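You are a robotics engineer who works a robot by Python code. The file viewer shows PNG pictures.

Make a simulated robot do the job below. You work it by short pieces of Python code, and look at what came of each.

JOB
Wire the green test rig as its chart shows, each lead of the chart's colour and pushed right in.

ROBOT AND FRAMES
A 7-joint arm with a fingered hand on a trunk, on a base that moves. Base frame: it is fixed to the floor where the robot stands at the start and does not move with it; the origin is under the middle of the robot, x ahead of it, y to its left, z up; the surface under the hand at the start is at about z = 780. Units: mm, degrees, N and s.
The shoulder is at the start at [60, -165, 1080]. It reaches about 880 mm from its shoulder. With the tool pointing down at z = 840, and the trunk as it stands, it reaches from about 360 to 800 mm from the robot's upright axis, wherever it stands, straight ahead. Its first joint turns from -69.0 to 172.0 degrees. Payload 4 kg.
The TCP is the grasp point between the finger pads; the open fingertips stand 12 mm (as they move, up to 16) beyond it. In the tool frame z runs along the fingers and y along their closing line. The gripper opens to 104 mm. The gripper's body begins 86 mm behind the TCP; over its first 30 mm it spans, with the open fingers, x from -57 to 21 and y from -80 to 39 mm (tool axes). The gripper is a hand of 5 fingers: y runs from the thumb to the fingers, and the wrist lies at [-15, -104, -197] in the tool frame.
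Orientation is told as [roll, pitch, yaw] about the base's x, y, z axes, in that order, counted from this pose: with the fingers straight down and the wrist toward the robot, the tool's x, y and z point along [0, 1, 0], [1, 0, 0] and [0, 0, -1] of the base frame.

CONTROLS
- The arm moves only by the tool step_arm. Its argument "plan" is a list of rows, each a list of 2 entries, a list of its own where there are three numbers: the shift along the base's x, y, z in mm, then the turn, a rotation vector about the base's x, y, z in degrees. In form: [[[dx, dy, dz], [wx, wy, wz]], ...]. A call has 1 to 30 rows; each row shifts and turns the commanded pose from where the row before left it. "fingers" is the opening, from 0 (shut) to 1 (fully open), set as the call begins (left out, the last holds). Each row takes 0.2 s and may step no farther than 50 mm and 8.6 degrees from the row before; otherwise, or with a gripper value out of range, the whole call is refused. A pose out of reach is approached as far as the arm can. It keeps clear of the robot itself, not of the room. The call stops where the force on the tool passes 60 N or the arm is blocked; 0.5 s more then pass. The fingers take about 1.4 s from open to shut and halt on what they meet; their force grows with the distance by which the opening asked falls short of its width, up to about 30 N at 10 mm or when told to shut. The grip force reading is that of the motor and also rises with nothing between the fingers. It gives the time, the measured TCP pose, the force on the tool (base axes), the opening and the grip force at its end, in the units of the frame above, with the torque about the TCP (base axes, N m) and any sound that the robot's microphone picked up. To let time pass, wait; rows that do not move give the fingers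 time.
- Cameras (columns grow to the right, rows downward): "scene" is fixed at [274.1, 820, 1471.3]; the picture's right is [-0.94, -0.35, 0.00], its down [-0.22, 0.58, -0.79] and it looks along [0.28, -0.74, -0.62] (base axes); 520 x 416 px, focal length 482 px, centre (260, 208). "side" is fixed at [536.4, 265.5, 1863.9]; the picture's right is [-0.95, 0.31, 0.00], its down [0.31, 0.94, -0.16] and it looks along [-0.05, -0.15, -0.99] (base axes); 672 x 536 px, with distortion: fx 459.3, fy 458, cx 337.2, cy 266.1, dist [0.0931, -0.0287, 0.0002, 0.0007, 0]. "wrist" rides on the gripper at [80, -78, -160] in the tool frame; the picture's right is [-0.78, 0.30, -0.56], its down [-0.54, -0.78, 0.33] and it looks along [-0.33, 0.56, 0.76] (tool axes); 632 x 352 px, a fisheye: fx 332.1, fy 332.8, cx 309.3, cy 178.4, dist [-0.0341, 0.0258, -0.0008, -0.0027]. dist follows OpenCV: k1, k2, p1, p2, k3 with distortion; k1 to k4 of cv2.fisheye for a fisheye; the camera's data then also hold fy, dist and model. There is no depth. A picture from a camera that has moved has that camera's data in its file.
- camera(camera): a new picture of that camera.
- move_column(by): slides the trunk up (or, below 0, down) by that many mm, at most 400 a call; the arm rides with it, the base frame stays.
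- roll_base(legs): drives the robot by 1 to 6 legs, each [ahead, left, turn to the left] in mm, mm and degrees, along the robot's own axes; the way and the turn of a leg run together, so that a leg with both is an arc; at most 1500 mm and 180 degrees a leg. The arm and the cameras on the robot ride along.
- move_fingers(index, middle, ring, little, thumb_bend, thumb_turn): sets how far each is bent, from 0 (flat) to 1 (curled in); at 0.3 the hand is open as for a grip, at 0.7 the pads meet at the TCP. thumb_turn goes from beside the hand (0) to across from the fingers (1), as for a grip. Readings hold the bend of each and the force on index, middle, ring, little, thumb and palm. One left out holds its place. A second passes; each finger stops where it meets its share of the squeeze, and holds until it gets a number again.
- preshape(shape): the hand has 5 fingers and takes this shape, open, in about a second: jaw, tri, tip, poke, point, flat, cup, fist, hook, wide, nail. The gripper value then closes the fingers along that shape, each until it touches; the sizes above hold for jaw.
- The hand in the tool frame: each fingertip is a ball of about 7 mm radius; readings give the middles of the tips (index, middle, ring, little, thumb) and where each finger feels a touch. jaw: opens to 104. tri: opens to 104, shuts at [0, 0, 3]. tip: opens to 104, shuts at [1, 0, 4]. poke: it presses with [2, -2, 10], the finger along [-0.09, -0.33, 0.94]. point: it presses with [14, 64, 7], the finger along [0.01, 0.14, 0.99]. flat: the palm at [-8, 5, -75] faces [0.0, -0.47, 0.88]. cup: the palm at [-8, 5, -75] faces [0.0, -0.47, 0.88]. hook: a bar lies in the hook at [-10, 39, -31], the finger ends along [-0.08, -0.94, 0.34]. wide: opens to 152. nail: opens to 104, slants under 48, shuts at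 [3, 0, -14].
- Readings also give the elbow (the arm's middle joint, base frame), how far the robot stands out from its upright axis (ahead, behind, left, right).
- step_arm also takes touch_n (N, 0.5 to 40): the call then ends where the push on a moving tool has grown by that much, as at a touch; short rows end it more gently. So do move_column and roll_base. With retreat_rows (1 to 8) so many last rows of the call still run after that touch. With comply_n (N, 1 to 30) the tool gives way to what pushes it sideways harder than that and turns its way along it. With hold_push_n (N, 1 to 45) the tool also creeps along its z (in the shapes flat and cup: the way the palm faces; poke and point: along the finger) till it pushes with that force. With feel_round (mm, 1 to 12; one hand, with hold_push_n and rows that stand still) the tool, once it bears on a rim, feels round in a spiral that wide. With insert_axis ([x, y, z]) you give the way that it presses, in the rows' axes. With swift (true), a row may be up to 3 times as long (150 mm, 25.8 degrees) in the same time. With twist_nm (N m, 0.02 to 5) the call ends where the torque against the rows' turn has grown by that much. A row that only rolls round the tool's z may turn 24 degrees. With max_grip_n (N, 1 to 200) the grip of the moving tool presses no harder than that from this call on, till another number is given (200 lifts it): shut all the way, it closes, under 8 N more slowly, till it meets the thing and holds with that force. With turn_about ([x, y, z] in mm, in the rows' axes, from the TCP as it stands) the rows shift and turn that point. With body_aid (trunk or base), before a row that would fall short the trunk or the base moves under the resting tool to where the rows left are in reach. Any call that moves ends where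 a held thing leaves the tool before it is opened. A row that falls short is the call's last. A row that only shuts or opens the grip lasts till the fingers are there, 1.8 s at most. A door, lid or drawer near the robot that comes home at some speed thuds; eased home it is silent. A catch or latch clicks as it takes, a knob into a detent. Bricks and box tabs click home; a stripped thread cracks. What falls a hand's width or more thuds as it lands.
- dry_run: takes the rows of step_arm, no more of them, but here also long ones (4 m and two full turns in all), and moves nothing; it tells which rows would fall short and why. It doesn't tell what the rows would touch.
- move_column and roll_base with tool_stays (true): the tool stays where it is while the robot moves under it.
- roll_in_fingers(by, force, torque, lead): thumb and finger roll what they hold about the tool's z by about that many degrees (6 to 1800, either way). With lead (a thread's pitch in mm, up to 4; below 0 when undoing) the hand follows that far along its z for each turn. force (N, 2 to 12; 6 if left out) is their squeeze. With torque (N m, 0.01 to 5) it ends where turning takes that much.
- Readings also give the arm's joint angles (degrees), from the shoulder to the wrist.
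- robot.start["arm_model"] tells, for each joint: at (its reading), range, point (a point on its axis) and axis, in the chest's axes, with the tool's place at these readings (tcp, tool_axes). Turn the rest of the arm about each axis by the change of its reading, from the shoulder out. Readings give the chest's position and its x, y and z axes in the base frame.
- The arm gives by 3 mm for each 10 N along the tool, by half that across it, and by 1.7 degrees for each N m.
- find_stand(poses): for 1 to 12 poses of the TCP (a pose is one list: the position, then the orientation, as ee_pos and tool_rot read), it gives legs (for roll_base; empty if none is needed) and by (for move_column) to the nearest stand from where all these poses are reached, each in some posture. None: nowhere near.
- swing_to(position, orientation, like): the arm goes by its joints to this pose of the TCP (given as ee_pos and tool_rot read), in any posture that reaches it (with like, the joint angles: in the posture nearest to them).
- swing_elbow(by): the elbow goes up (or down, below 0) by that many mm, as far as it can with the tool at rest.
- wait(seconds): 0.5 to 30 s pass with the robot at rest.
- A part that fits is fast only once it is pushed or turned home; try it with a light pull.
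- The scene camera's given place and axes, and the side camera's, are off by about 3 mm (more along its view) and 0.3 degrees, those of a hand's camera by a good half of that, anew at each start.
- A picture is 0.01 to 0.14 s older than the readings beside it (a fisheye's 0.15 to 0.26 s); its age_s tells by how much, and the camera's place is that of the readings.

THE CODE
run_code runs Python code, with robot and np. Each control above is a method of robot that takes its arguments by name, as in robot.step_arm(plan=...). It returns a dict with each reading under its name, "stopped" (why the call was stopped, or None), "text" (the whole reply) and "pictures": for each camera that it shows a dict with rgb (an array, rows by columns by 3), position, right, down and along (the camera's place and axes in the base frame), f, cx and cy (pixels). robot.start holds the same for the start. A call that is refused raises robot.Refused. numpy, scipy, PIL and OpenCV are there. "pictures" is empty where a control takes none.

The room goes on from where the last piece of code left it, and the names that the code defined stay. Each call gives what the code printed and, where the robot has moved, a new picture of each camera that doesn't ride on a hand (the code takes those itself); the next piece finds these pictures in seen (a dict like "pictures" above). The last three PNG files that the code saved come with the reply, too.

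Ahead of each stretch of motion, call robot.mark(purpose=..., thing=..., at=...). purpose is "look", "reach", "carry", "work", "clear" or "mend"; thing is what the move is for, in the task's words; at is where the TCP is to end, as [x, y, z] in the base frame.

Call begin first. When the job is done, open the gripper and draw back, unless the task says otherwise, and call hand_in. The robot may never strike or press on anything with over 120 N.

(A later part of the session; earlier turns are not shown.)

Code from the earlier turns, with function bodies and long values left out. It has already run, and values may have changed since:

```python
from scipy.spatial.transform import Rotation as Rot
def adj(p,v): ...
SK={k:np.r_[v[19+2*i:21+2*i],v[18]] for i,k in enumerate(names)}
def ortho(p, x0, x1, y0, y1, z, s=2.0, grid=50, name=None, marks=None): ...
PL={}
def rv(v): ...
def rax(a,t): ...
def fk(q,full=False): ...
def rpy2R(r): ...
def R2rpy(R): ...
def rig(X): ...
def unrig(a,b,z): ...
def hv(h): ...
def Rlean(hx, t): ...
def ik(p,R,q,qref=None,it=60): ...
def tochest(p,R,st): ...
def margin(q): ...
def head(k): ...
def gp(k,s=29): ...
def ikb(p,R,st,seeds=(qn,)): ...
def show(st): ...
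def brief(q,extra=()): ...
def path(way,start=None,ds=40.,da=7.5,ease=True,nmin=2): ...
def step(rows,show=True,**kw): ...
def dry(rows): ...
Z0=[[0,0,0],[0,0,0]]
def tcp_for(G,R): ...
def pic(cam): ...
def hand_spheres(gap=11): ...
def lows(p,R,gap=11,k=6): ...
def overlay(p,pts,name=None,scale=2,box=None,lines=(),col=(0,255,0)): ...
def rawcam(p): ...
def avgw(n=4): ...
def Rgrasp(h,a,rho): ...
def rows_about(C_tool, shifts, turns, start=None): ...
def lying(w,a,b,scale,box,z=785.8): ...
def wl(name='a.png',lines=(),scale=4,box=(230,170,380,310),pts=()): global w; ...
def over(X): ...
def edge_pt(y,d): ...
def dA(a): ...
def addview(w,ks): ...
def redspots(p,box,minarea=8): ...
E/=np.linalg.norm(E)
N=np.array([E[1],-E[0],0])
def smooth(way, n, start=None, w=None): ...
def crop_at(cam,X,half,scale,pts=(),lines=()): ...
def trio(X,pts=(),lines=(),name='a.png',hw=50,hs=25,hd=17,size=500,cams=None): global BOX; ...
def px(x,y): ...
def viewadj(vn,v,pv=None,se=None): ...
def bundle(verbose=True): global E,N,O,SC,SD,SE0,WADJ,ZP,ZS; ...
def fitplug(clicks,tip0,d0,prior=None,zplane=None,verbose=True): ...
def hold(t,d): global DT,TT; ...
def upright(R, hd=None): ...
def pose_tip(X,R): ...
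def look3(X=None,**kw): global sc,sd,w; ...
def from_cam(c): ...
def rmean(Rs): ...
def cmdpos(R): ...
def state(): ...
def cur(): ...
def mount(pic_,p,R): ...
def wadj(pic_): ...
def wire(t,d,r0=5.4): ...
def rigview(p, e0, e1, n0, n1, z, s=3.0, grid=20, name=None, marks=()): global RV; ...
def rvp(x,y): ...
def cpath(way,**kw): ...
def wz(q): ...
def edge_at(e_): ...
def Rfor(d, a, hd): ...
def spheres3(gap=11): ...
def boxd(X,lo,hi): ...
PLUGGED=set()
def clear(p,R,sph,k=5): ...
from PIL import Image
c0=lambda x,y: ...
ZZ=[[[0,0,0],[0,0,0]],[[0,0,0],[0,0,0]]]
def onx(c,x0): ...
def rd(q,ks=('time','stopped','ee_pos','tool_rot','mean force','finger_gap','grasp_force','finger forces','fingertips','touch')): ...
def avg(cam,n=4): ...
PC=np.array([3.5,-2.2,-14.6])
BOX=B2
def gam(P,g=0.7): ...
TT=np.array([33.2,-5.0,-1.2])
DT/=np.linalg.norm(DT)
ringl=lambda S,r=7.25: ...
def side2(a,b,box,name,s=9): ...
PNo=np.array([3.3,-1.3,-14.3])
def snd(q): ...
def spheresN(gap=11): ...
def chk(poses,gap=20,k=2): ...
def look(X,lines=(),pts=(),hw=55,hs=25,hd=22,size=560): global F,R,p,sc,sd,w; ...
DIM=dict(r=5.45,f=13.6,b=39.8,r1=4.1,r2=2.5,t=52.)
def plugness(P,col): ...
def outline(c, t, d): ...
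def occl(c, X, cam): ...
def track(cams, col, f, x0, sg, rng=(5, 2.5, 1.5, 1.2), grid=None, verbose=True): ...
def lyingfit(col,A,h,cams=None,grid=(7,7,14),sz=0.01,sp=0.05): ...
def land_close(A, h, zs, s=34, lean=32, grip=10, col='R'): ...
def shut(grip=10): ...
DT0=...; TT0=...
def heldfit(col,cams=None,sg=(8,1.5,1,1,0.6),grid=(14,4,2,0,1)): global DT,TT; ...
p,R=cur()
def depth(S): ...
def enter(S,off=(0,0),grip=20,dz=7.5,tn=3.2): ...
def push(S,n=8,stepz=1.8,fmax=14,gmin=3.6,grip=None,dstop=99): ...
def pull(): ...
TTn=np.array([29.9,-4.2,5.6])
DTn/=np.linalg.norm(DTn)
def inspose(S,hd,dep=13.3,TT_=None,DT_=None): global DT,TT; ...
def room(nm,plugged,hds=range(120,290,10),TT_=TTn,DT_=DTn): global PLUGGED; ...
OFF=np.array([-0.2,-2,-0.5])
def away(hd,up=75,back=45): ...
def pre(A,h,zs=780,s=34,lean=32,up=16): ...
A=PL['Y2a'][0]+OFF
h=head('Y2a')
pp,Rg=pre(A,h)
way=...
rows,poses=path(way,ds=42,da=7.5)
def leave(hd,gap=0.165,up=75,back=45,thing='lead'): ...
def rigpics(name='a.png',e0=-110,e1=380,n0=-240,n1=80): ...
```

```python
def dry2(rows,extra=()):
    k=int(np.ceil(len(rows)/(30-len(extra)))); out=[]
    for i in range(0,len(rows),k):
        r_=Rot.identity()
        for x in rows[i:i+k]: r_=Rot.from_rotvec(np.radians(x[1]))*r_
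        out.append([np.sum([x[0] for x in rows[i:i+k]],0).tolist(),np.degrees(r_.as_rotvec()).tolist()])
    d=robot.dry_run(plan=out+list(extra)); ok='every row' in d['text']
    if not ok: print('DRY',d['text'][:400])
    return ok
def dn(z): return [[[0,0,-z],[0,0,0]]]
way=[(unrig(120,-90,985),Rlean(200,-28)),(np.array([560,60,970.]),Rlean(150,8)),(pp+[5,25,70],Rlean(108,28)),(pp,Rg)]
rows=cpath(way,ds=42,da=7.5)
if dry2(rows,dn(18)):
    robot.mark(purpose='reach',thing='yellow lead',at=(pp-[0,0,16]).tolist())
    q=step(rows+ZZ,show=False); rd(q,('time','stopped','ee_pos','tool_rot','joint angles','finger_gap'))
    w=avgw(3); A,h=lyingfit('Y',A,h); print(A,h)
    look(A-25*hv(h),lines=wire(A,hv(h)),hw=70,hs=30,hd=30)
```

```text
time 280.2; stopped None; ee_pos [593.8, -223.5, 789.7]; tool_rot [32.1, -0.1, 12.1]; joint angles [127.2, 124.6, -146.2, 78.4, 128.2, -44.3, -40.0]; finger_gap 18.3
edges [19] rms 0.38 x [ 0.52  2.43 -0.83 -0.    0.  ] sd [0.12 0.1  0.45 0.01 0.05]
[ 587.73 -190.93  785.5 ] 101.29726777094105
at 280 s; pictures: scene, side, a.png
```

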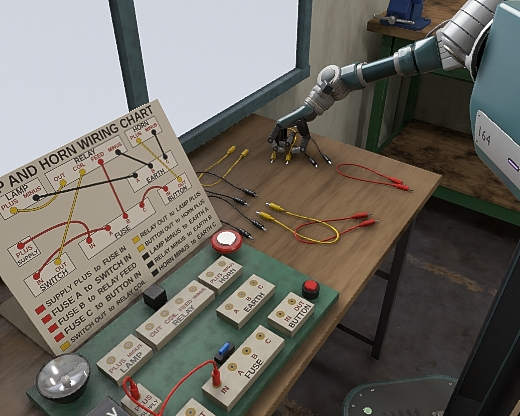

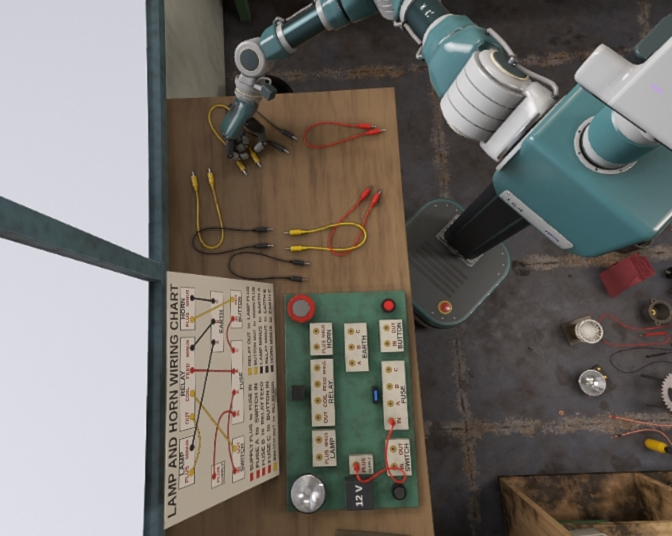

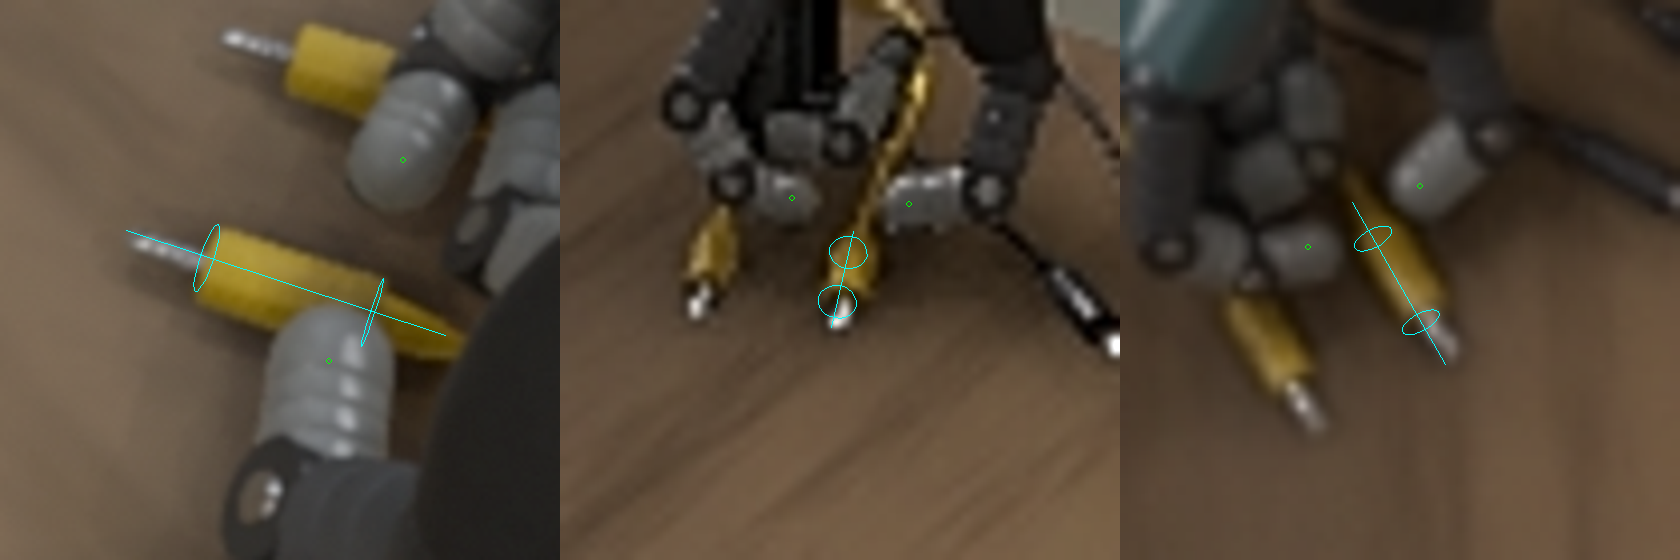

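```python
def grab(col,A,h,zs,s=34,lean=32,grip=10,refit=True):
    global w,TT0,DT0,p,R
    if refit: A,h=lyingfit(col,A,h,grid=None)
    q=land_close(A,h,zs,s=s,lean=lean)
    if max(q['finger forces'][1:4])>0.8 or not q['stopped']: print('NOT CLOSED'); look(A-22*hv(h),lines=wire(A,hv(h))); return A,h
    q=shut(grip)
    w=avgw(3); p,R=cur(); A,h=lyingfit(col,A,h,grid=(4,4,8),sz=0.3,sp=0.7); hold(A,hv(h)); print('TT',TT,'DT',DT); TT0,DT0=TT.copy(),DT.copy()
    look(A-22*hv(h),lines=wire(A,hv(h))); return A,h
A,h=grab('Y',A,h,780)
```

```text
edges [19] rms 0.47 x [-0.01 -0.   -0.05 -0.    0.  ] sd [0.12 0.1  0.46 0.01 0.05]
landed True tip heights [13.6, 16.1] [0.0, 0.0, 0.0, 0.1, 0.1, 0.0] None
ee_pos [593.7, -217.7, 783.8]; mean force [-0.55, -0.21, 4.13]; finger_gap 0.7; grasp_force 5.0; finger forces [4.5, 0.0, 0.0, 0.0, 5.3, 0.0]; fingertips [[4.4, 2.9, -16.8], [-9.5, -4.3, -53.7], [-25.3, -4.8, -61.8], [-37.3, -7.8, -67.6], [2.9, -9.0, -15.6]]; touch [[1.6, 0.0, -12.8], None, None, None, [1.4, -2.5, -10.5]]
edges [12] rms 0.26 x [0.93 1.97 0.1  0.   0.03] sd [0.13 0.19 0.59 0.3  0.7 ]
TT [25.58  1.36 13.53] DT [0.85 0.   0.53]
at 284 s; pictures: scene, side, a.png
```

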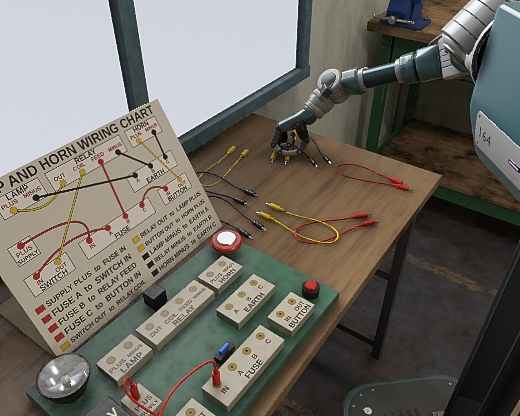

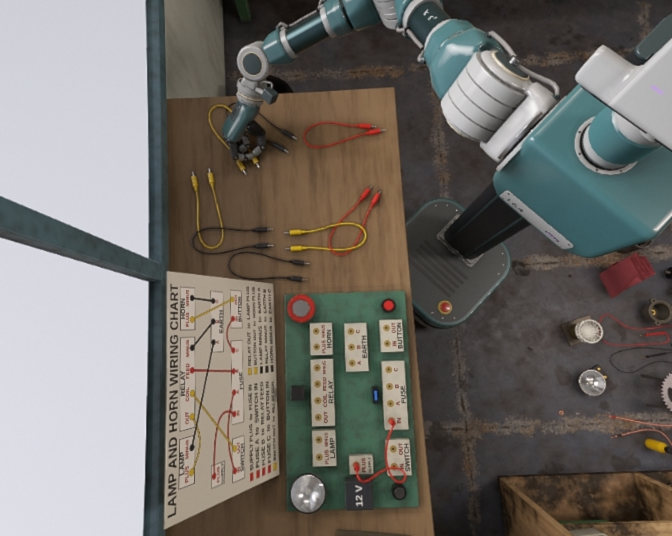

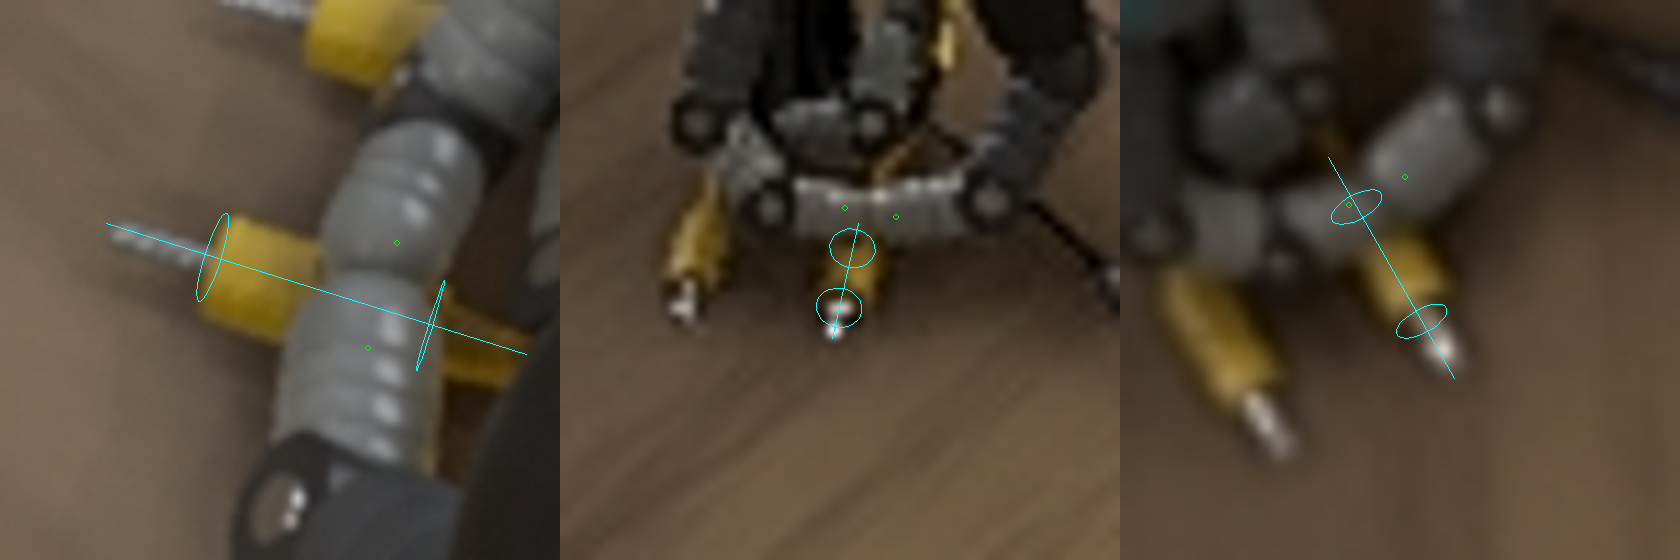

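```python
robot.mark(purpose='mend',thing='yellow lead',at=(pp-[0,0,16]).tolist())
q=step([Z0]*3,fingers=0.175,show=False); rd(q)
w=avgw(4); p,R=cur()
for r_ in (5.8,6.2,6.6):
    DIM['r']=r_; A1,h1=lyingfit('Y',A,h,grid=(3,3,5))
DIM['r']=6.2; A1,h1=lyingfit('Y',A,h,grid=(3,3,5))
trio(A1-25*hv(h1),lines=wire(A1,hv(h1)),pts=list(outline(w['position'],A1,hv(h1))[0]),hw=55,size=900,cams=(gam(w),))
```

```text
time 286.2; stopped None; ee_pos [594.5, -217.2, 783.3]; tool_rot [32.1, 0.0, 11.5]; mean force [-0.19, 0.01, 0.29]; finger_gap 19.1; grasp_force 0.1; finger forces [0.0, 0.0, 0.1, 0.1, 0.0, 0.1]; fingertips [[3.7, 16.9, -13.8], [-9.3, -3.3, -48.4], [-24.8, -6.8, -55.6], [-36.6, -7.5, -62.2], [3.4, -17.2, -14.8]]; touch None
edges [17] rms 0.50 x [ 0.45 -1.57 -0.16  0.   -0.  ] sd [0.13 0.1  0.49 0.01 0.05]
edges [21] rms 0.37 x [ 0.29 -2.    0.97  0.    0.  ] sd [0.12 0.08 0.41 0.01 0.05]
edges [20] rms 0.49 x [ 0.15 -2.25  1.16 -0.    0.  ] sd [0.12 0.08 0.43 0.01 0.05]
edges [21] rms 0.37 x [ 0.29 -2.    0.97  0.    0.  ] sd [0.12 0.08 0.41 0.01 0.05]
at 286 s; pictures: scene, side, a.png
```

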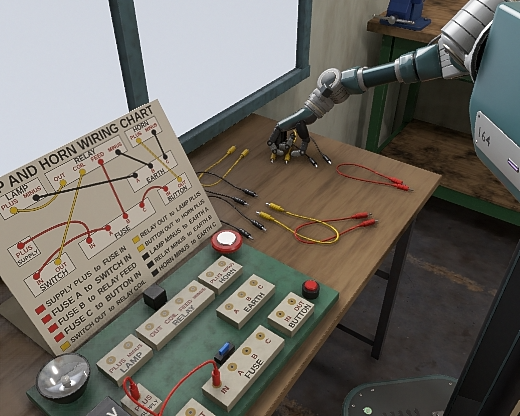

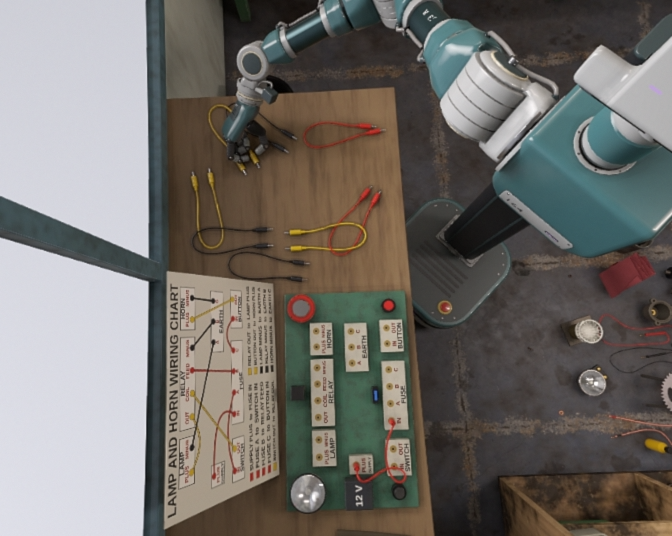

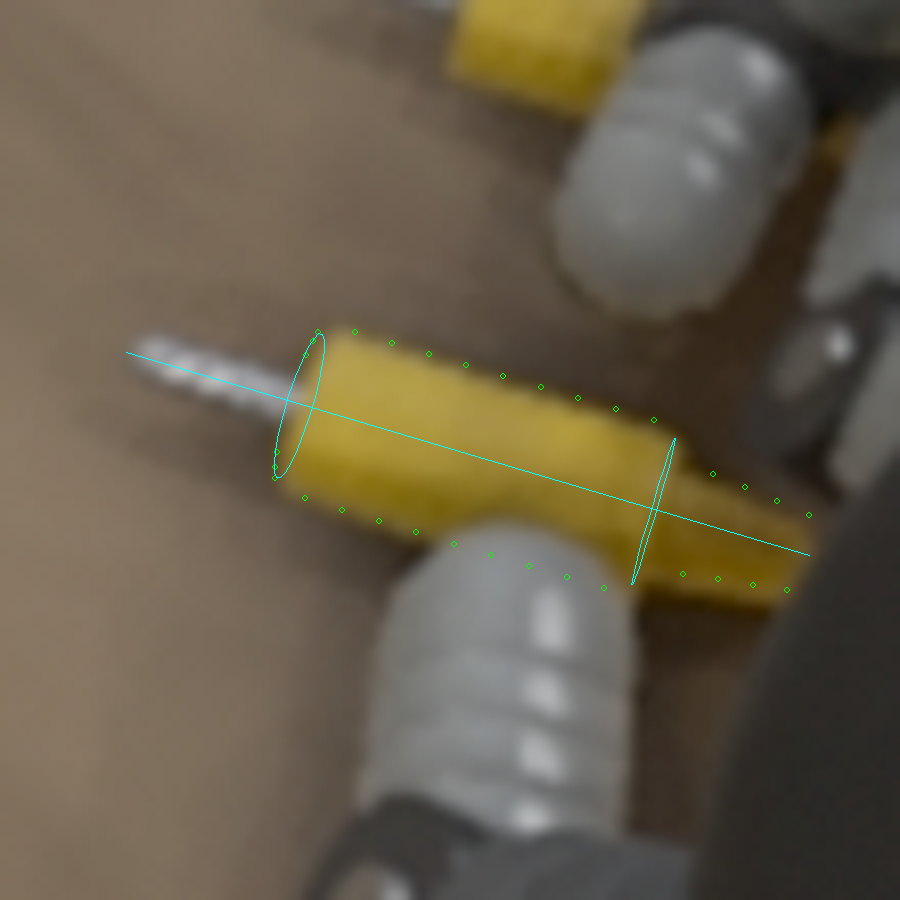

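```python
DIM.update(r=6.0,r1=4.5,r2=2.8,t=53.,b=40.3); RZ=5.9
def tiph(q,zs): return [round(float((np.array(q['ee_pos'])+rpy2R(q['tool_rot'])@np.array(q['fingertips'][i]))[2]-zs),1) for i in (0,4)]
def land_close(A,h,zs,s=34,lean=32,hh=None):
    G=A-s*hv(h); Rg=Rlean(h if hh is None else hh,lean); pg=np.r_[G[:2],zs+9.5]-Rg@PNo
    p0,R0=cur(); rows=path([(np.r_[pg[:2],max(pg[2],p0[2]*0.5+pg[2]*0.5)],Rg),(pg,Rg)],start=(p0,R0),ds=5,da=3,ease=False)[0]
    q=step(rows+dn(1.0)*6,touch_n=3.2,show=False)
    for i in range(3):
        th=tiph(q,zs); print('landed',q['stopped'] is not None,'tip heights',th,q['wrist_force'],q['finger forces'],q.get('touch'))
        if np.mean(th)<10.8 or max(q['finger forces'][1:4])>0.8: break
        q=step(dn(1.0)*int(np.mean(th)-4),touch_n=3.5,show=False)
    return q
def grab(col,A,h,zs,s=34,lean=32,grip=10,refit=True,hh=None):
    global w,TT0,DT0,p,R
    A=np.r_[A[:2],zs+RZ]
    if refit: A,h=lyingfit(col,A,h,grid=None)
    q=land_close(A,h,zs,s=s,lean=lean,hh=hh)
    if max(q['finger forces'][1:4])>0.8 or np.mean(tiph(q,zs))>11.2: print('NOT CLOSED'); look(A-22*hv(h),lines=wire(A,hv(h))); return A,h
    q=shut(grip)
    if hh is not None: G=A-s*hv(h); h=hh+3; A=G+s*hv(h)
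    w=avgw(3); p,R=cur(); A,h=lyingfit(col,A,h,grid=(4,4,9),sz=0.3,sp=0.7); hold(A,hv(h)); print('TT',TT,'DT',DT); TT0,DT0=TT.copy(),DT.copy()
    look(A-22*hv(h),lines=wire(A,hv(h),6)); return A,h
A,h=grab('Y',A1,h1,780)
```

```text
edges [20] rms 0.71 x [-0.05 -0.11 -2.33  0.    0.  ] sd [0.12 0.1  0.44 0.01 0.05]
landed True tip heights [15.5, 17.5] [-0.2, -0.1, 0.7] [0.0, 0.1, 0.0, 0.1, 0.1, 0.1] None
landed True tip heights [14.5, 15.8] [-1.9, 0.7, 3.1] [3.8, 0.1, 0.0, 0.0, 0.0, 0.0] [[-2.8, 35.5, -14.8], None, None, None, None]
landed True tip heights [15.5, 16.4] [-0.4, 0.4, 1.3] [3.1, 0.0, 0.1, 0.1, 0.0, 0.0] [[-2.9, 36.7, -14.6], None, None, None, None]
ee_pos [594.3, -218.4, 774.3]; mean force [-0.25, -1.17, 3.46]; finger_gap 5.8; grasp_force 10.8; finger forces [10.4, 0.0, 0.0, 0.0, 10.5, 0.1]; fingertips [[4.2, 7.6, -13.9], [-7.9, -3.1, -59.4], [-25.1, -4.9, -65.0], [-37.0, -5.5, -70.0], [3.5, -13.1, -16.3]]; touch [[2.8, 5.0, -12.3], None, None, None, [3.2, -8.6, -12.2]]
edges [19] rms 0.56 x [-0.15 -0.59  1.54  0.07  0.01] sd [0.13 0.17 0.48 0.3  0.7 ]
TT [30.34 -2.98  5.33] DT [ 0.85 -0.03  0.53]
at 295 s; pictures: scene, side, a.png
```

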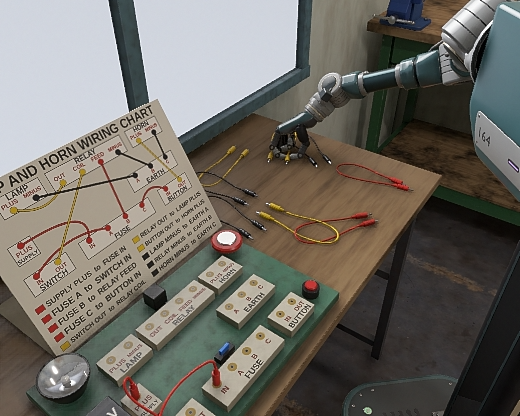

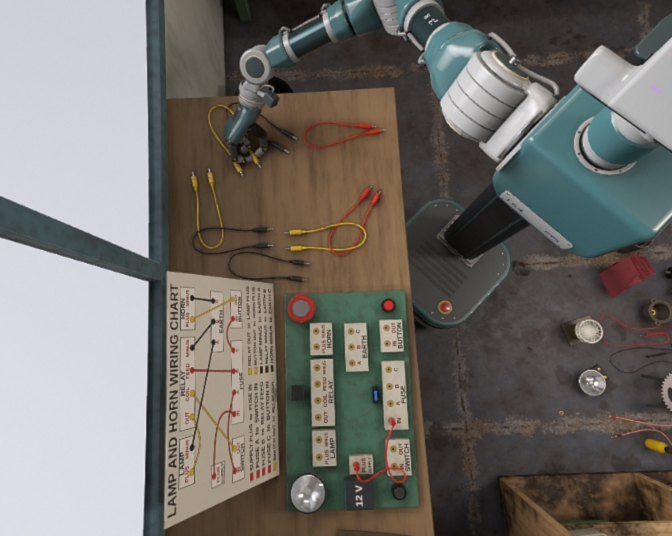

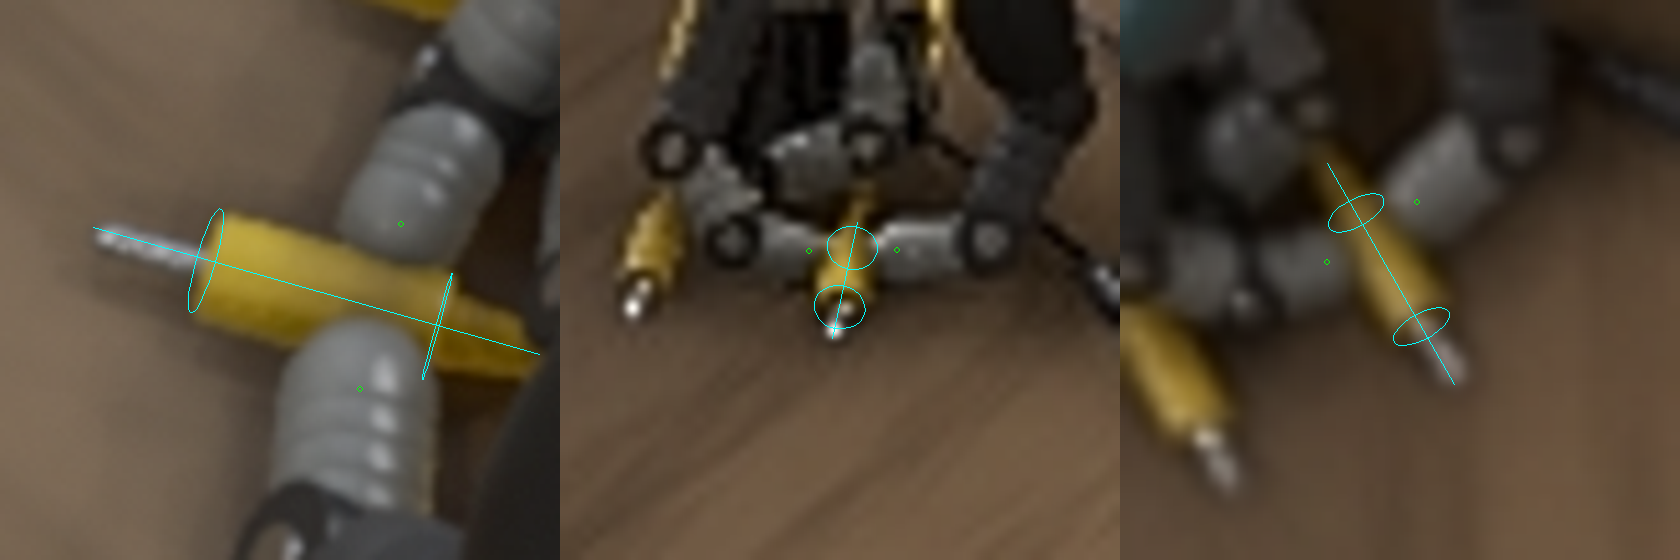

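```python
def lift(n=3,grip=23):
    q=step([[[0,0,z],[0,0,0]] for z in (4,8,12)[:n]]+[Z0],show=False); print('lifted',q['finger_gap'],q['grasp_force'],q['finger forces'])
    return grip if q['grasp_force']<7 else grip*0.55
hl=215; TD=unrig(12,-102,0); pc=TD+50*hv(hl)+[0,0,1185]; Rc=Rlean(hl,32)
p,R=cur(); p1=p+[0,0,24]
way=[(np.array([610,-190,980.]),Rlean(108,34)),(np.array([605,-155,1130.]),Rlean(122,34)),(np.array([540,30,1190.]),Rlean(170,33)),(pc,Rc)]
rows=smooth(way,26,start=(p1,R),w=0.8); print(len(rows),pc)
if dry2([[[0,0,24],[0,0,0]]]+rows):
    robot.mark(purpose='carry',thing='yellow lead',at=pc.tolist())
    g=lift(); q=step(rows+ZZ,max_grip_n=g,show=False); rd(q)
    w=avgw(1); sc=pic('scene'); sd=pic('side'); p,R=cur()
    trio(TD+[0,0,868],hw=35,hs=30,size=500,cams=(sc,sd),name='b.png',pts=[TD+[0,0,819.4],TD+[0,0,868]]); B2=list(BOX)
    trio(p+R@(TT0-20*DT0),lines=wire(p+R@TT0,R@DT0,6),hw=50,hs=35,size=500,cams=(w,sc))
```

```text
35 [ 441.56  243.14 1185.  ]
lifted 6.3 4.5 [4.0, 0.0, 0.0, 0.0, 4.2, 0.0]
time 304.9; stopped None; ee_pos [439.5, 244.7, 1181.5]; tool_rot [31.8, 0.0, 124.9]; mean force [0.0, 0.16, -0.39]; finger_gap 4.1; grasp_force 10.6; finger forces [8.3, 0.1, 0.1, 0.0, 8.4, 0.1]; fingertips [[3.1, 8.5, -12.9], [-7.7, -1.8, -59.0], [-24.6, -4.2, -66.0], [-36.7, -4.1, -69.5], [3.1, -12.7, -15.6]]; touch [[3.7, 3.9, -11.6], None, None, None, [3.8, -7.1, -12.6]]
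at 306 s; pictures: scene, side, b.png, a.png
```

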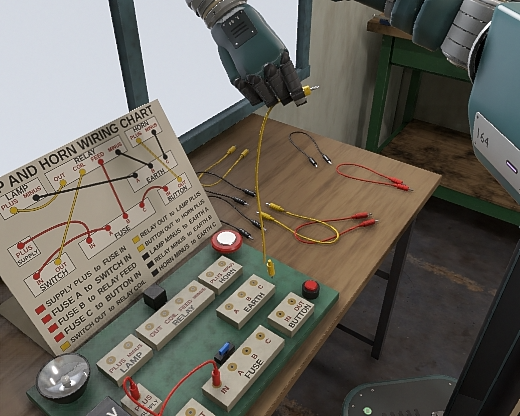

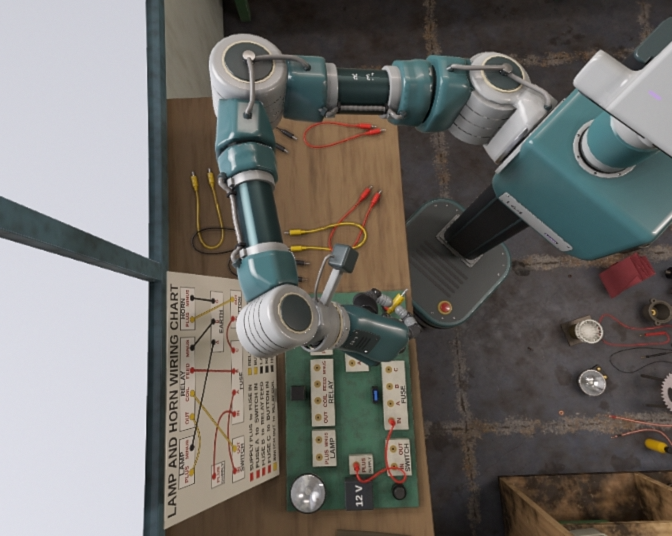

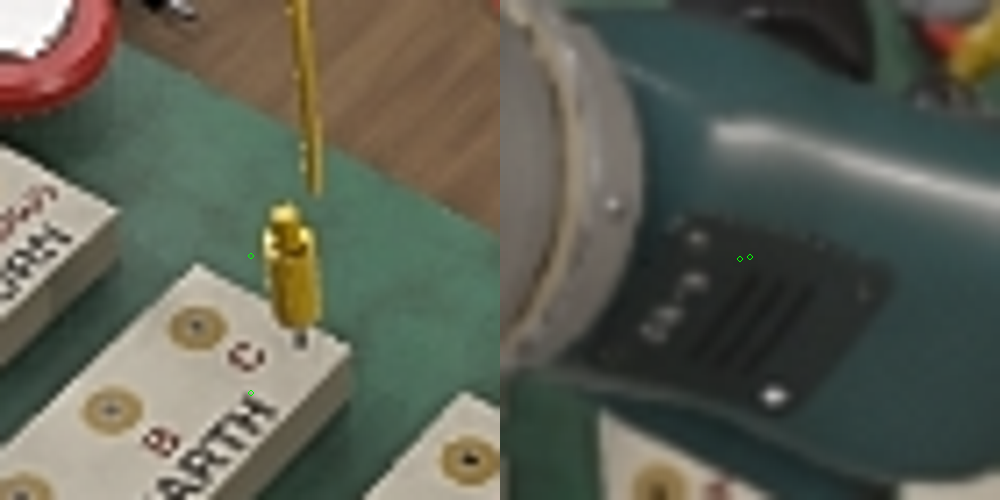

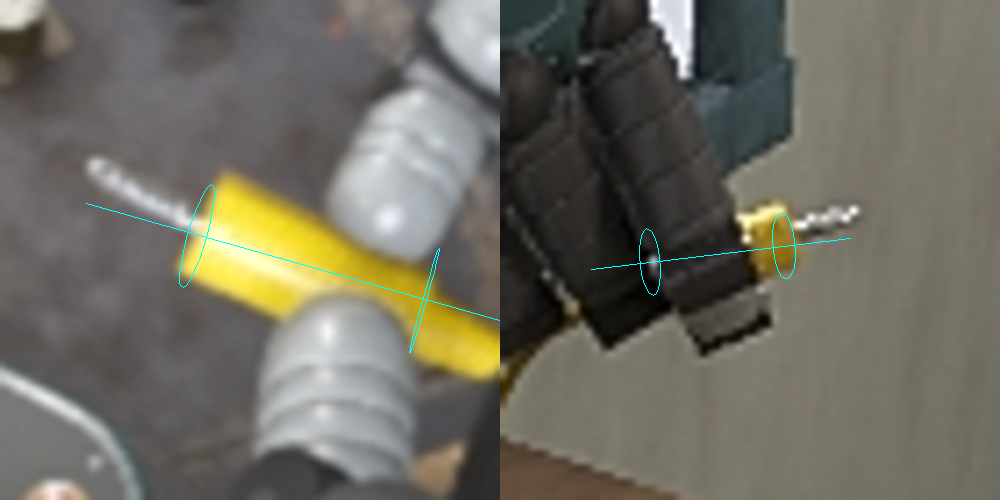

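```python
h2=214.; A2=unrig(100,-167,825.3)+34*hv(h2)
TTp=np.array([34,-3.5,-1.0]); 
R2=Rlean(h2,16); p2=np.r_[(A2-34*hv(h2))[:2],829.5]-R2@PNo
p1=p+12*E+15*N+[0,0,-20]
way=[(p1,R),(p1+18*hv(40)+[0,0,-25],R),(p1+60*hv(40)+[0,0,-75],Rlean(215,28)),(p1+140*hv(55)+[0,0,-190],Rlean(215,22)),(p2+45*hv(20)+[0,0,70],Rlean(h2,18)),(p2+[0,0,14],R2),(p2,R2)]
r1=path(way[:1],start=(p,R),ds=6)[0]
rows,poses=path(way[1:],start=(p1,R),ds=24,da=6); print(len(r1),len(rows)); chk(poses[:-3],7)
if dry2(r1+rows):
    robot.mark(purpose='carry',thing='yellow lead',at=p2.tolist())
    q=step(r1+rows,show=False); rd(q)
    if not q['stopped']:
        R3=Rlean(h2,31); p3=np.r_[(A2-34*hv(h2))[:2],832]-R3@PNo
        robot.mark(purpose='reach',thing='yellow lead plug',at=(p3-[0,0,4]).tolist())
        q=step([Z0]+cpath([(p3,R3)],ds=8,da=5)+ZZ,fingers=0.18,show=False); rd(q)
        w=avgw(3); A,h=lyingfit('Y',A2,h2,grid=(8,8,16)); look(A-22*hv(h),lines=wire(A,hv(h),6)); rigpics('b.png')
```

```text
5 18
least clearance [((33.4, 'rPIP', 'FUSE_IN'), 15), ((49.5, 'rPIP', 'FUSE_IN'), 14), ((71.9, 'mPIP', 'FUSE_IN'), 13)]
time 313.9; stopped None; ee_pos [446.2, 376.1, 816.8]; tool_rot [16.1, 0.0, 123.9]; mean force None; finger_gap 4.4; grasp_force 10.2; finger forces [8.5, 0.0, 0.0, 0.0, 8.9, 0.0]; fingertips [[4.7, 8.0, -13.6], [-7.7, -1.8, -59.0], [-24.6, -4.2, -66.0], [-36.7, -4.1, -69.5], [4.3, -11.6, -15.0]]; touch [[3.7, 3.9, -9.8], None, None, None, [2.9, -7.5, -9.7]]
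time 316.1; stopped None; ee_pos [439.2, 373.2, 819.7]; tool_rot [30.8, 0.2, 124.0]; mean force [0.11, -0.2, 0.04]; finger_gap 19.0; grasp_force 0.0; finger forces [0.1, 0.0, 0.0, 0.1, 0.1, 0.0]; fingertips [[2.5, 17.0, -12.5], [-7.8, -4.1, -47.9], [-25.4, -7.6, -55.0], [-36.1, -7.8, -62.6], [3.4, -18.2, -14.8]]; touch None
edges [20] rms 0.45 x [ -0.92   0.72 -26.23  -0.    -0.  ] sd [0.11 0.09 0.51 0.01 0.05]
at 316 s; pictures: scene, side, a.png, b.png
```

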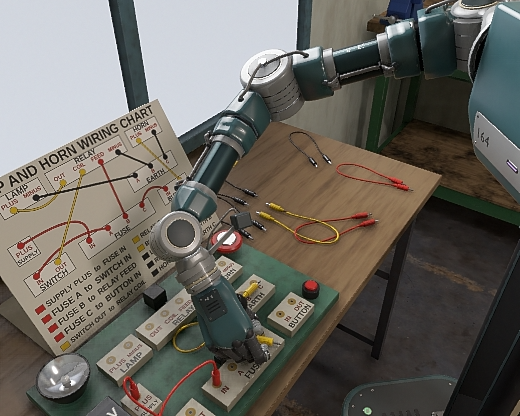

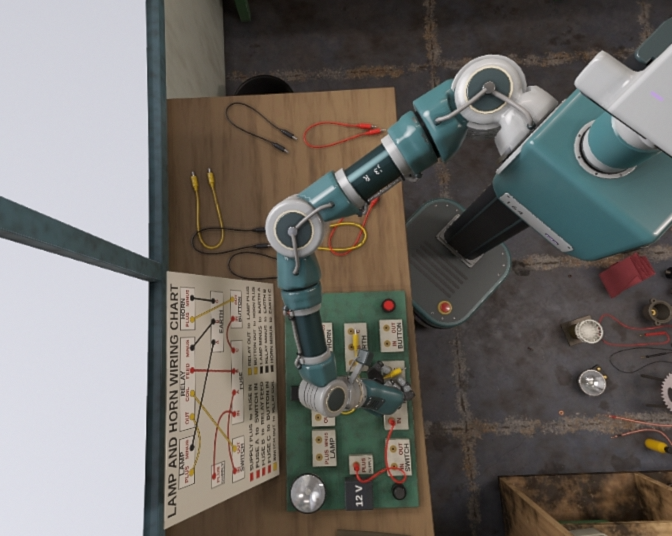

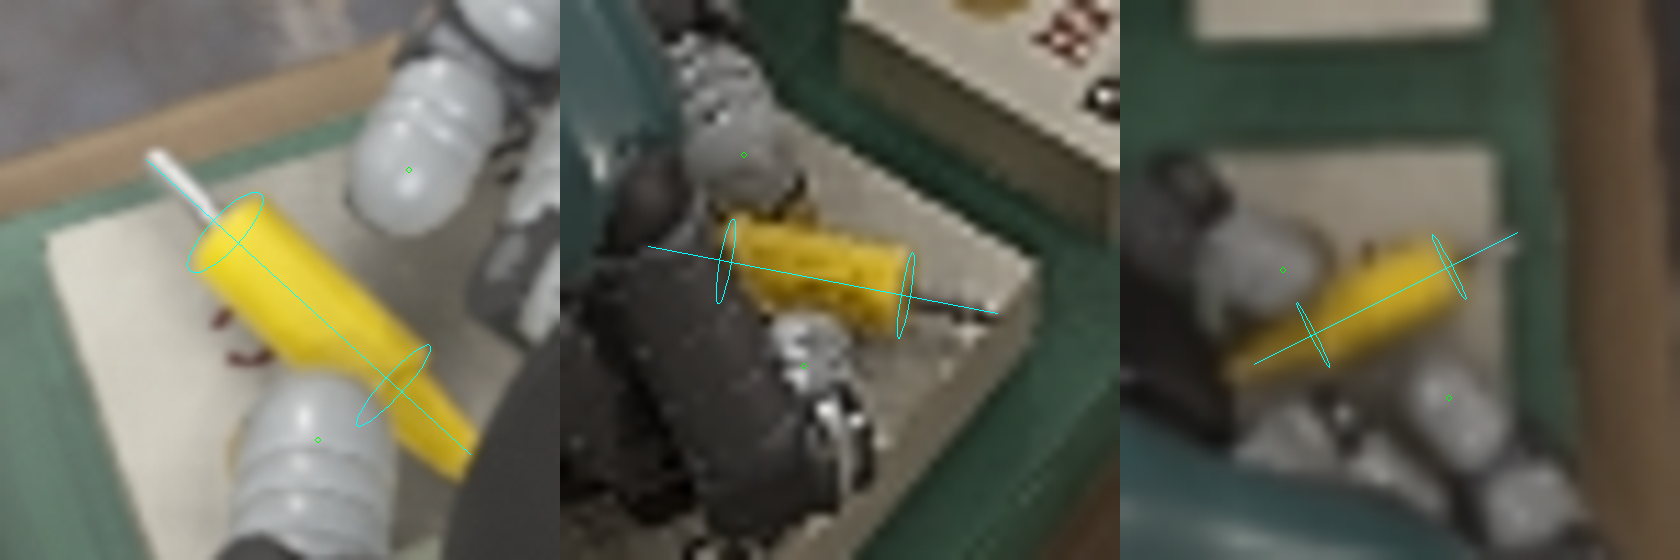

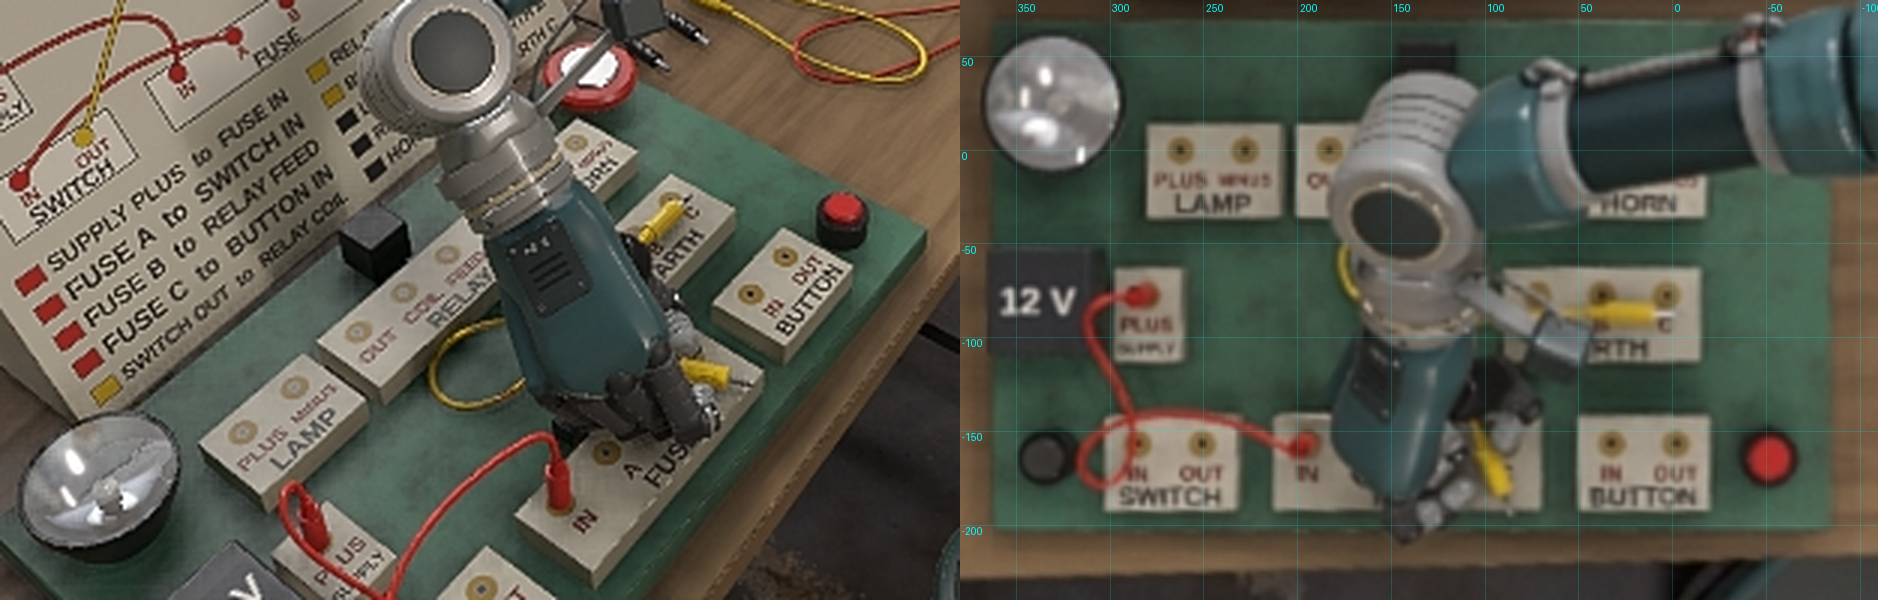

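```python
print(rig(A),h); Rg=Rlean(196,31); print(clear(np.r_[(A-34*hv(h))[:2],827.6]-Rg@PNo,Rg,spheresN(18),6))
A,h=grab('Y',A,h,819.4,lean=31,refit=False,hh=196)
```

```text
[  84.78 -196.09  825.3 ] 187.77124913348408
[(0.4, 'itip', 'FUSE'), (0.6, 'lPIP', 'fuse'), (0.6, 'ttip', 'FUSE'), (3.9, 'iDIP', 'FUSE'), (4.2, 'lDIP', 'fuse'), (5.0, 'tIP', 'FUSE')]
landed True tip heights [7.6, 10.0] [-1.1, -0.2, 1.1] [0.1, 0.0, 0.1, 1.2, 0.0, 0.0] [None, None, None, [-40.8, 6.3, -42.2], None]
NOT CLOSED
at 319 s; pictures: scene, side, a.png
```

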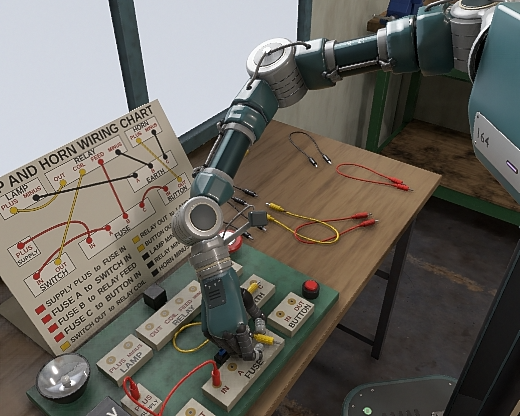

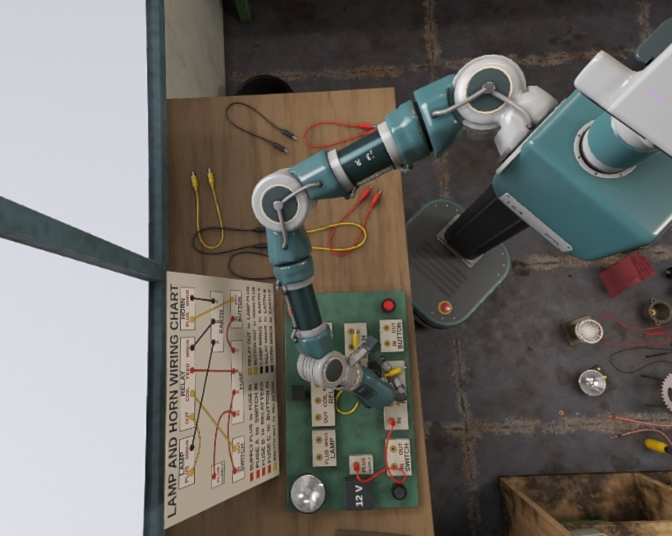

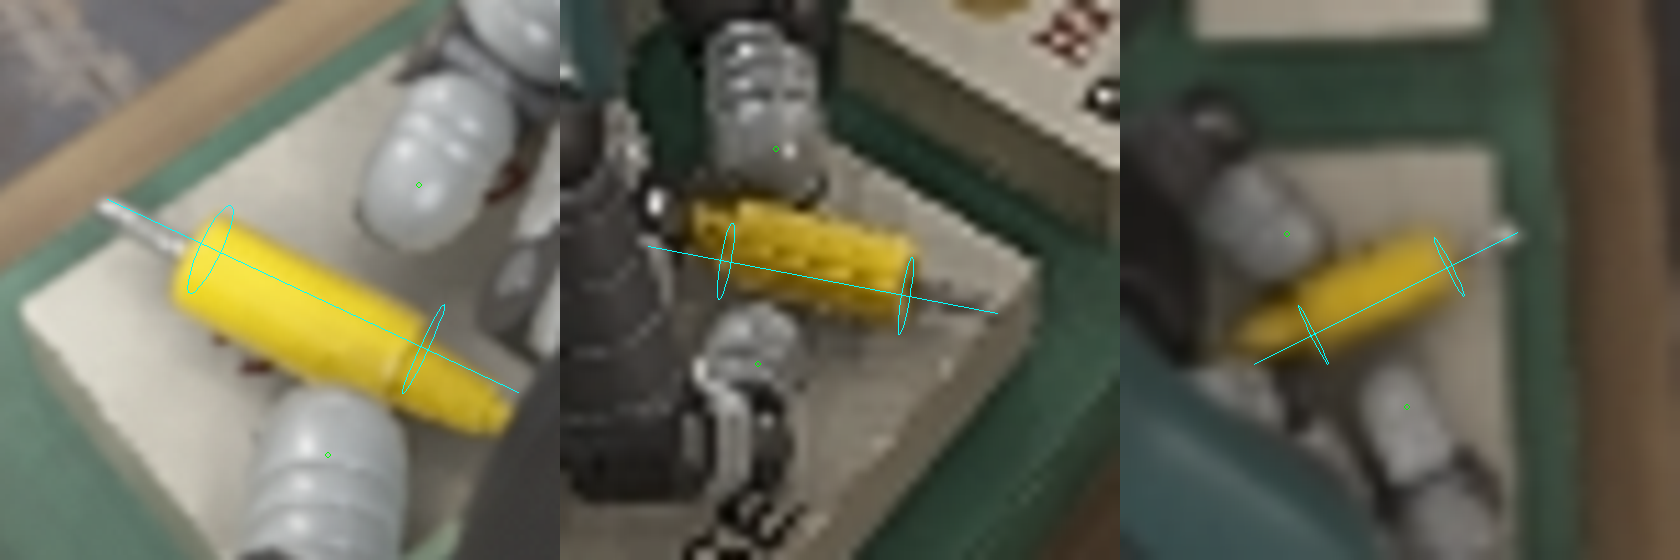

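```python
def seat(col,h,zs,s=34):
    global w,p,R,TT0,DT0
    p,R=cur(); G=p+R@PC; A=np.r_[G[:2],zs+RZ]+s*hv(h)
    w=avgw(3); A,h=lyingfit(col,A,h,grid=(4,4,9),sz=0.3,sp=0.7); hold(A,hv(h)); print('TT',TT,'DT',DT,'s %.1f'%((TT-PC)@DT)); TT0,DT0=TT.copy(),DT.copy()
    look(A-22*hv(h),lines=wire(A,hv(h),6)); return A,h
p,R=cur(); R2=Rlean(196,29); G=p+R@PNo+1.5*hv(286)-[0,0,0.8]
q=step(path([(G-R2@PNo,R2)],start=(p,R),ds=3,da=1.2)[0],show=False)
q=shut(10); A,h=seat('Y',198,819.4)
```

```text
ee_pos [442.4, 369.9, 814.2]; mean force [0.09, 0.74, 4.48]; finger_gap 6.0; grasp_force 10.4; finger forces [10.9, 0.1, 0.1, 0.0, 9.3, 0.1]; fingertips [[4.7, 9.3, -13.5], [-7.9, -1.7, -59.4], [-25.3, -5.5, -65.1], [-36.6, -5.3, -69.8], [1.7, -11.7, -15.9]]; touch [[3.3, 4.8, -12.5], None, None, None, [1.3, -7.0, -14.8]]
edges [18] rms 0.54 x [-1.12  0.49 -1.96 -0.    0.07] sd [0.12 0.17 0.53 0.3  0.7 ]
TT [30.72 -2.01  4.11] DT [ 0.87 -0.    0.49] s 32.9
at 321 s; pictures: scene, side, a.png
```

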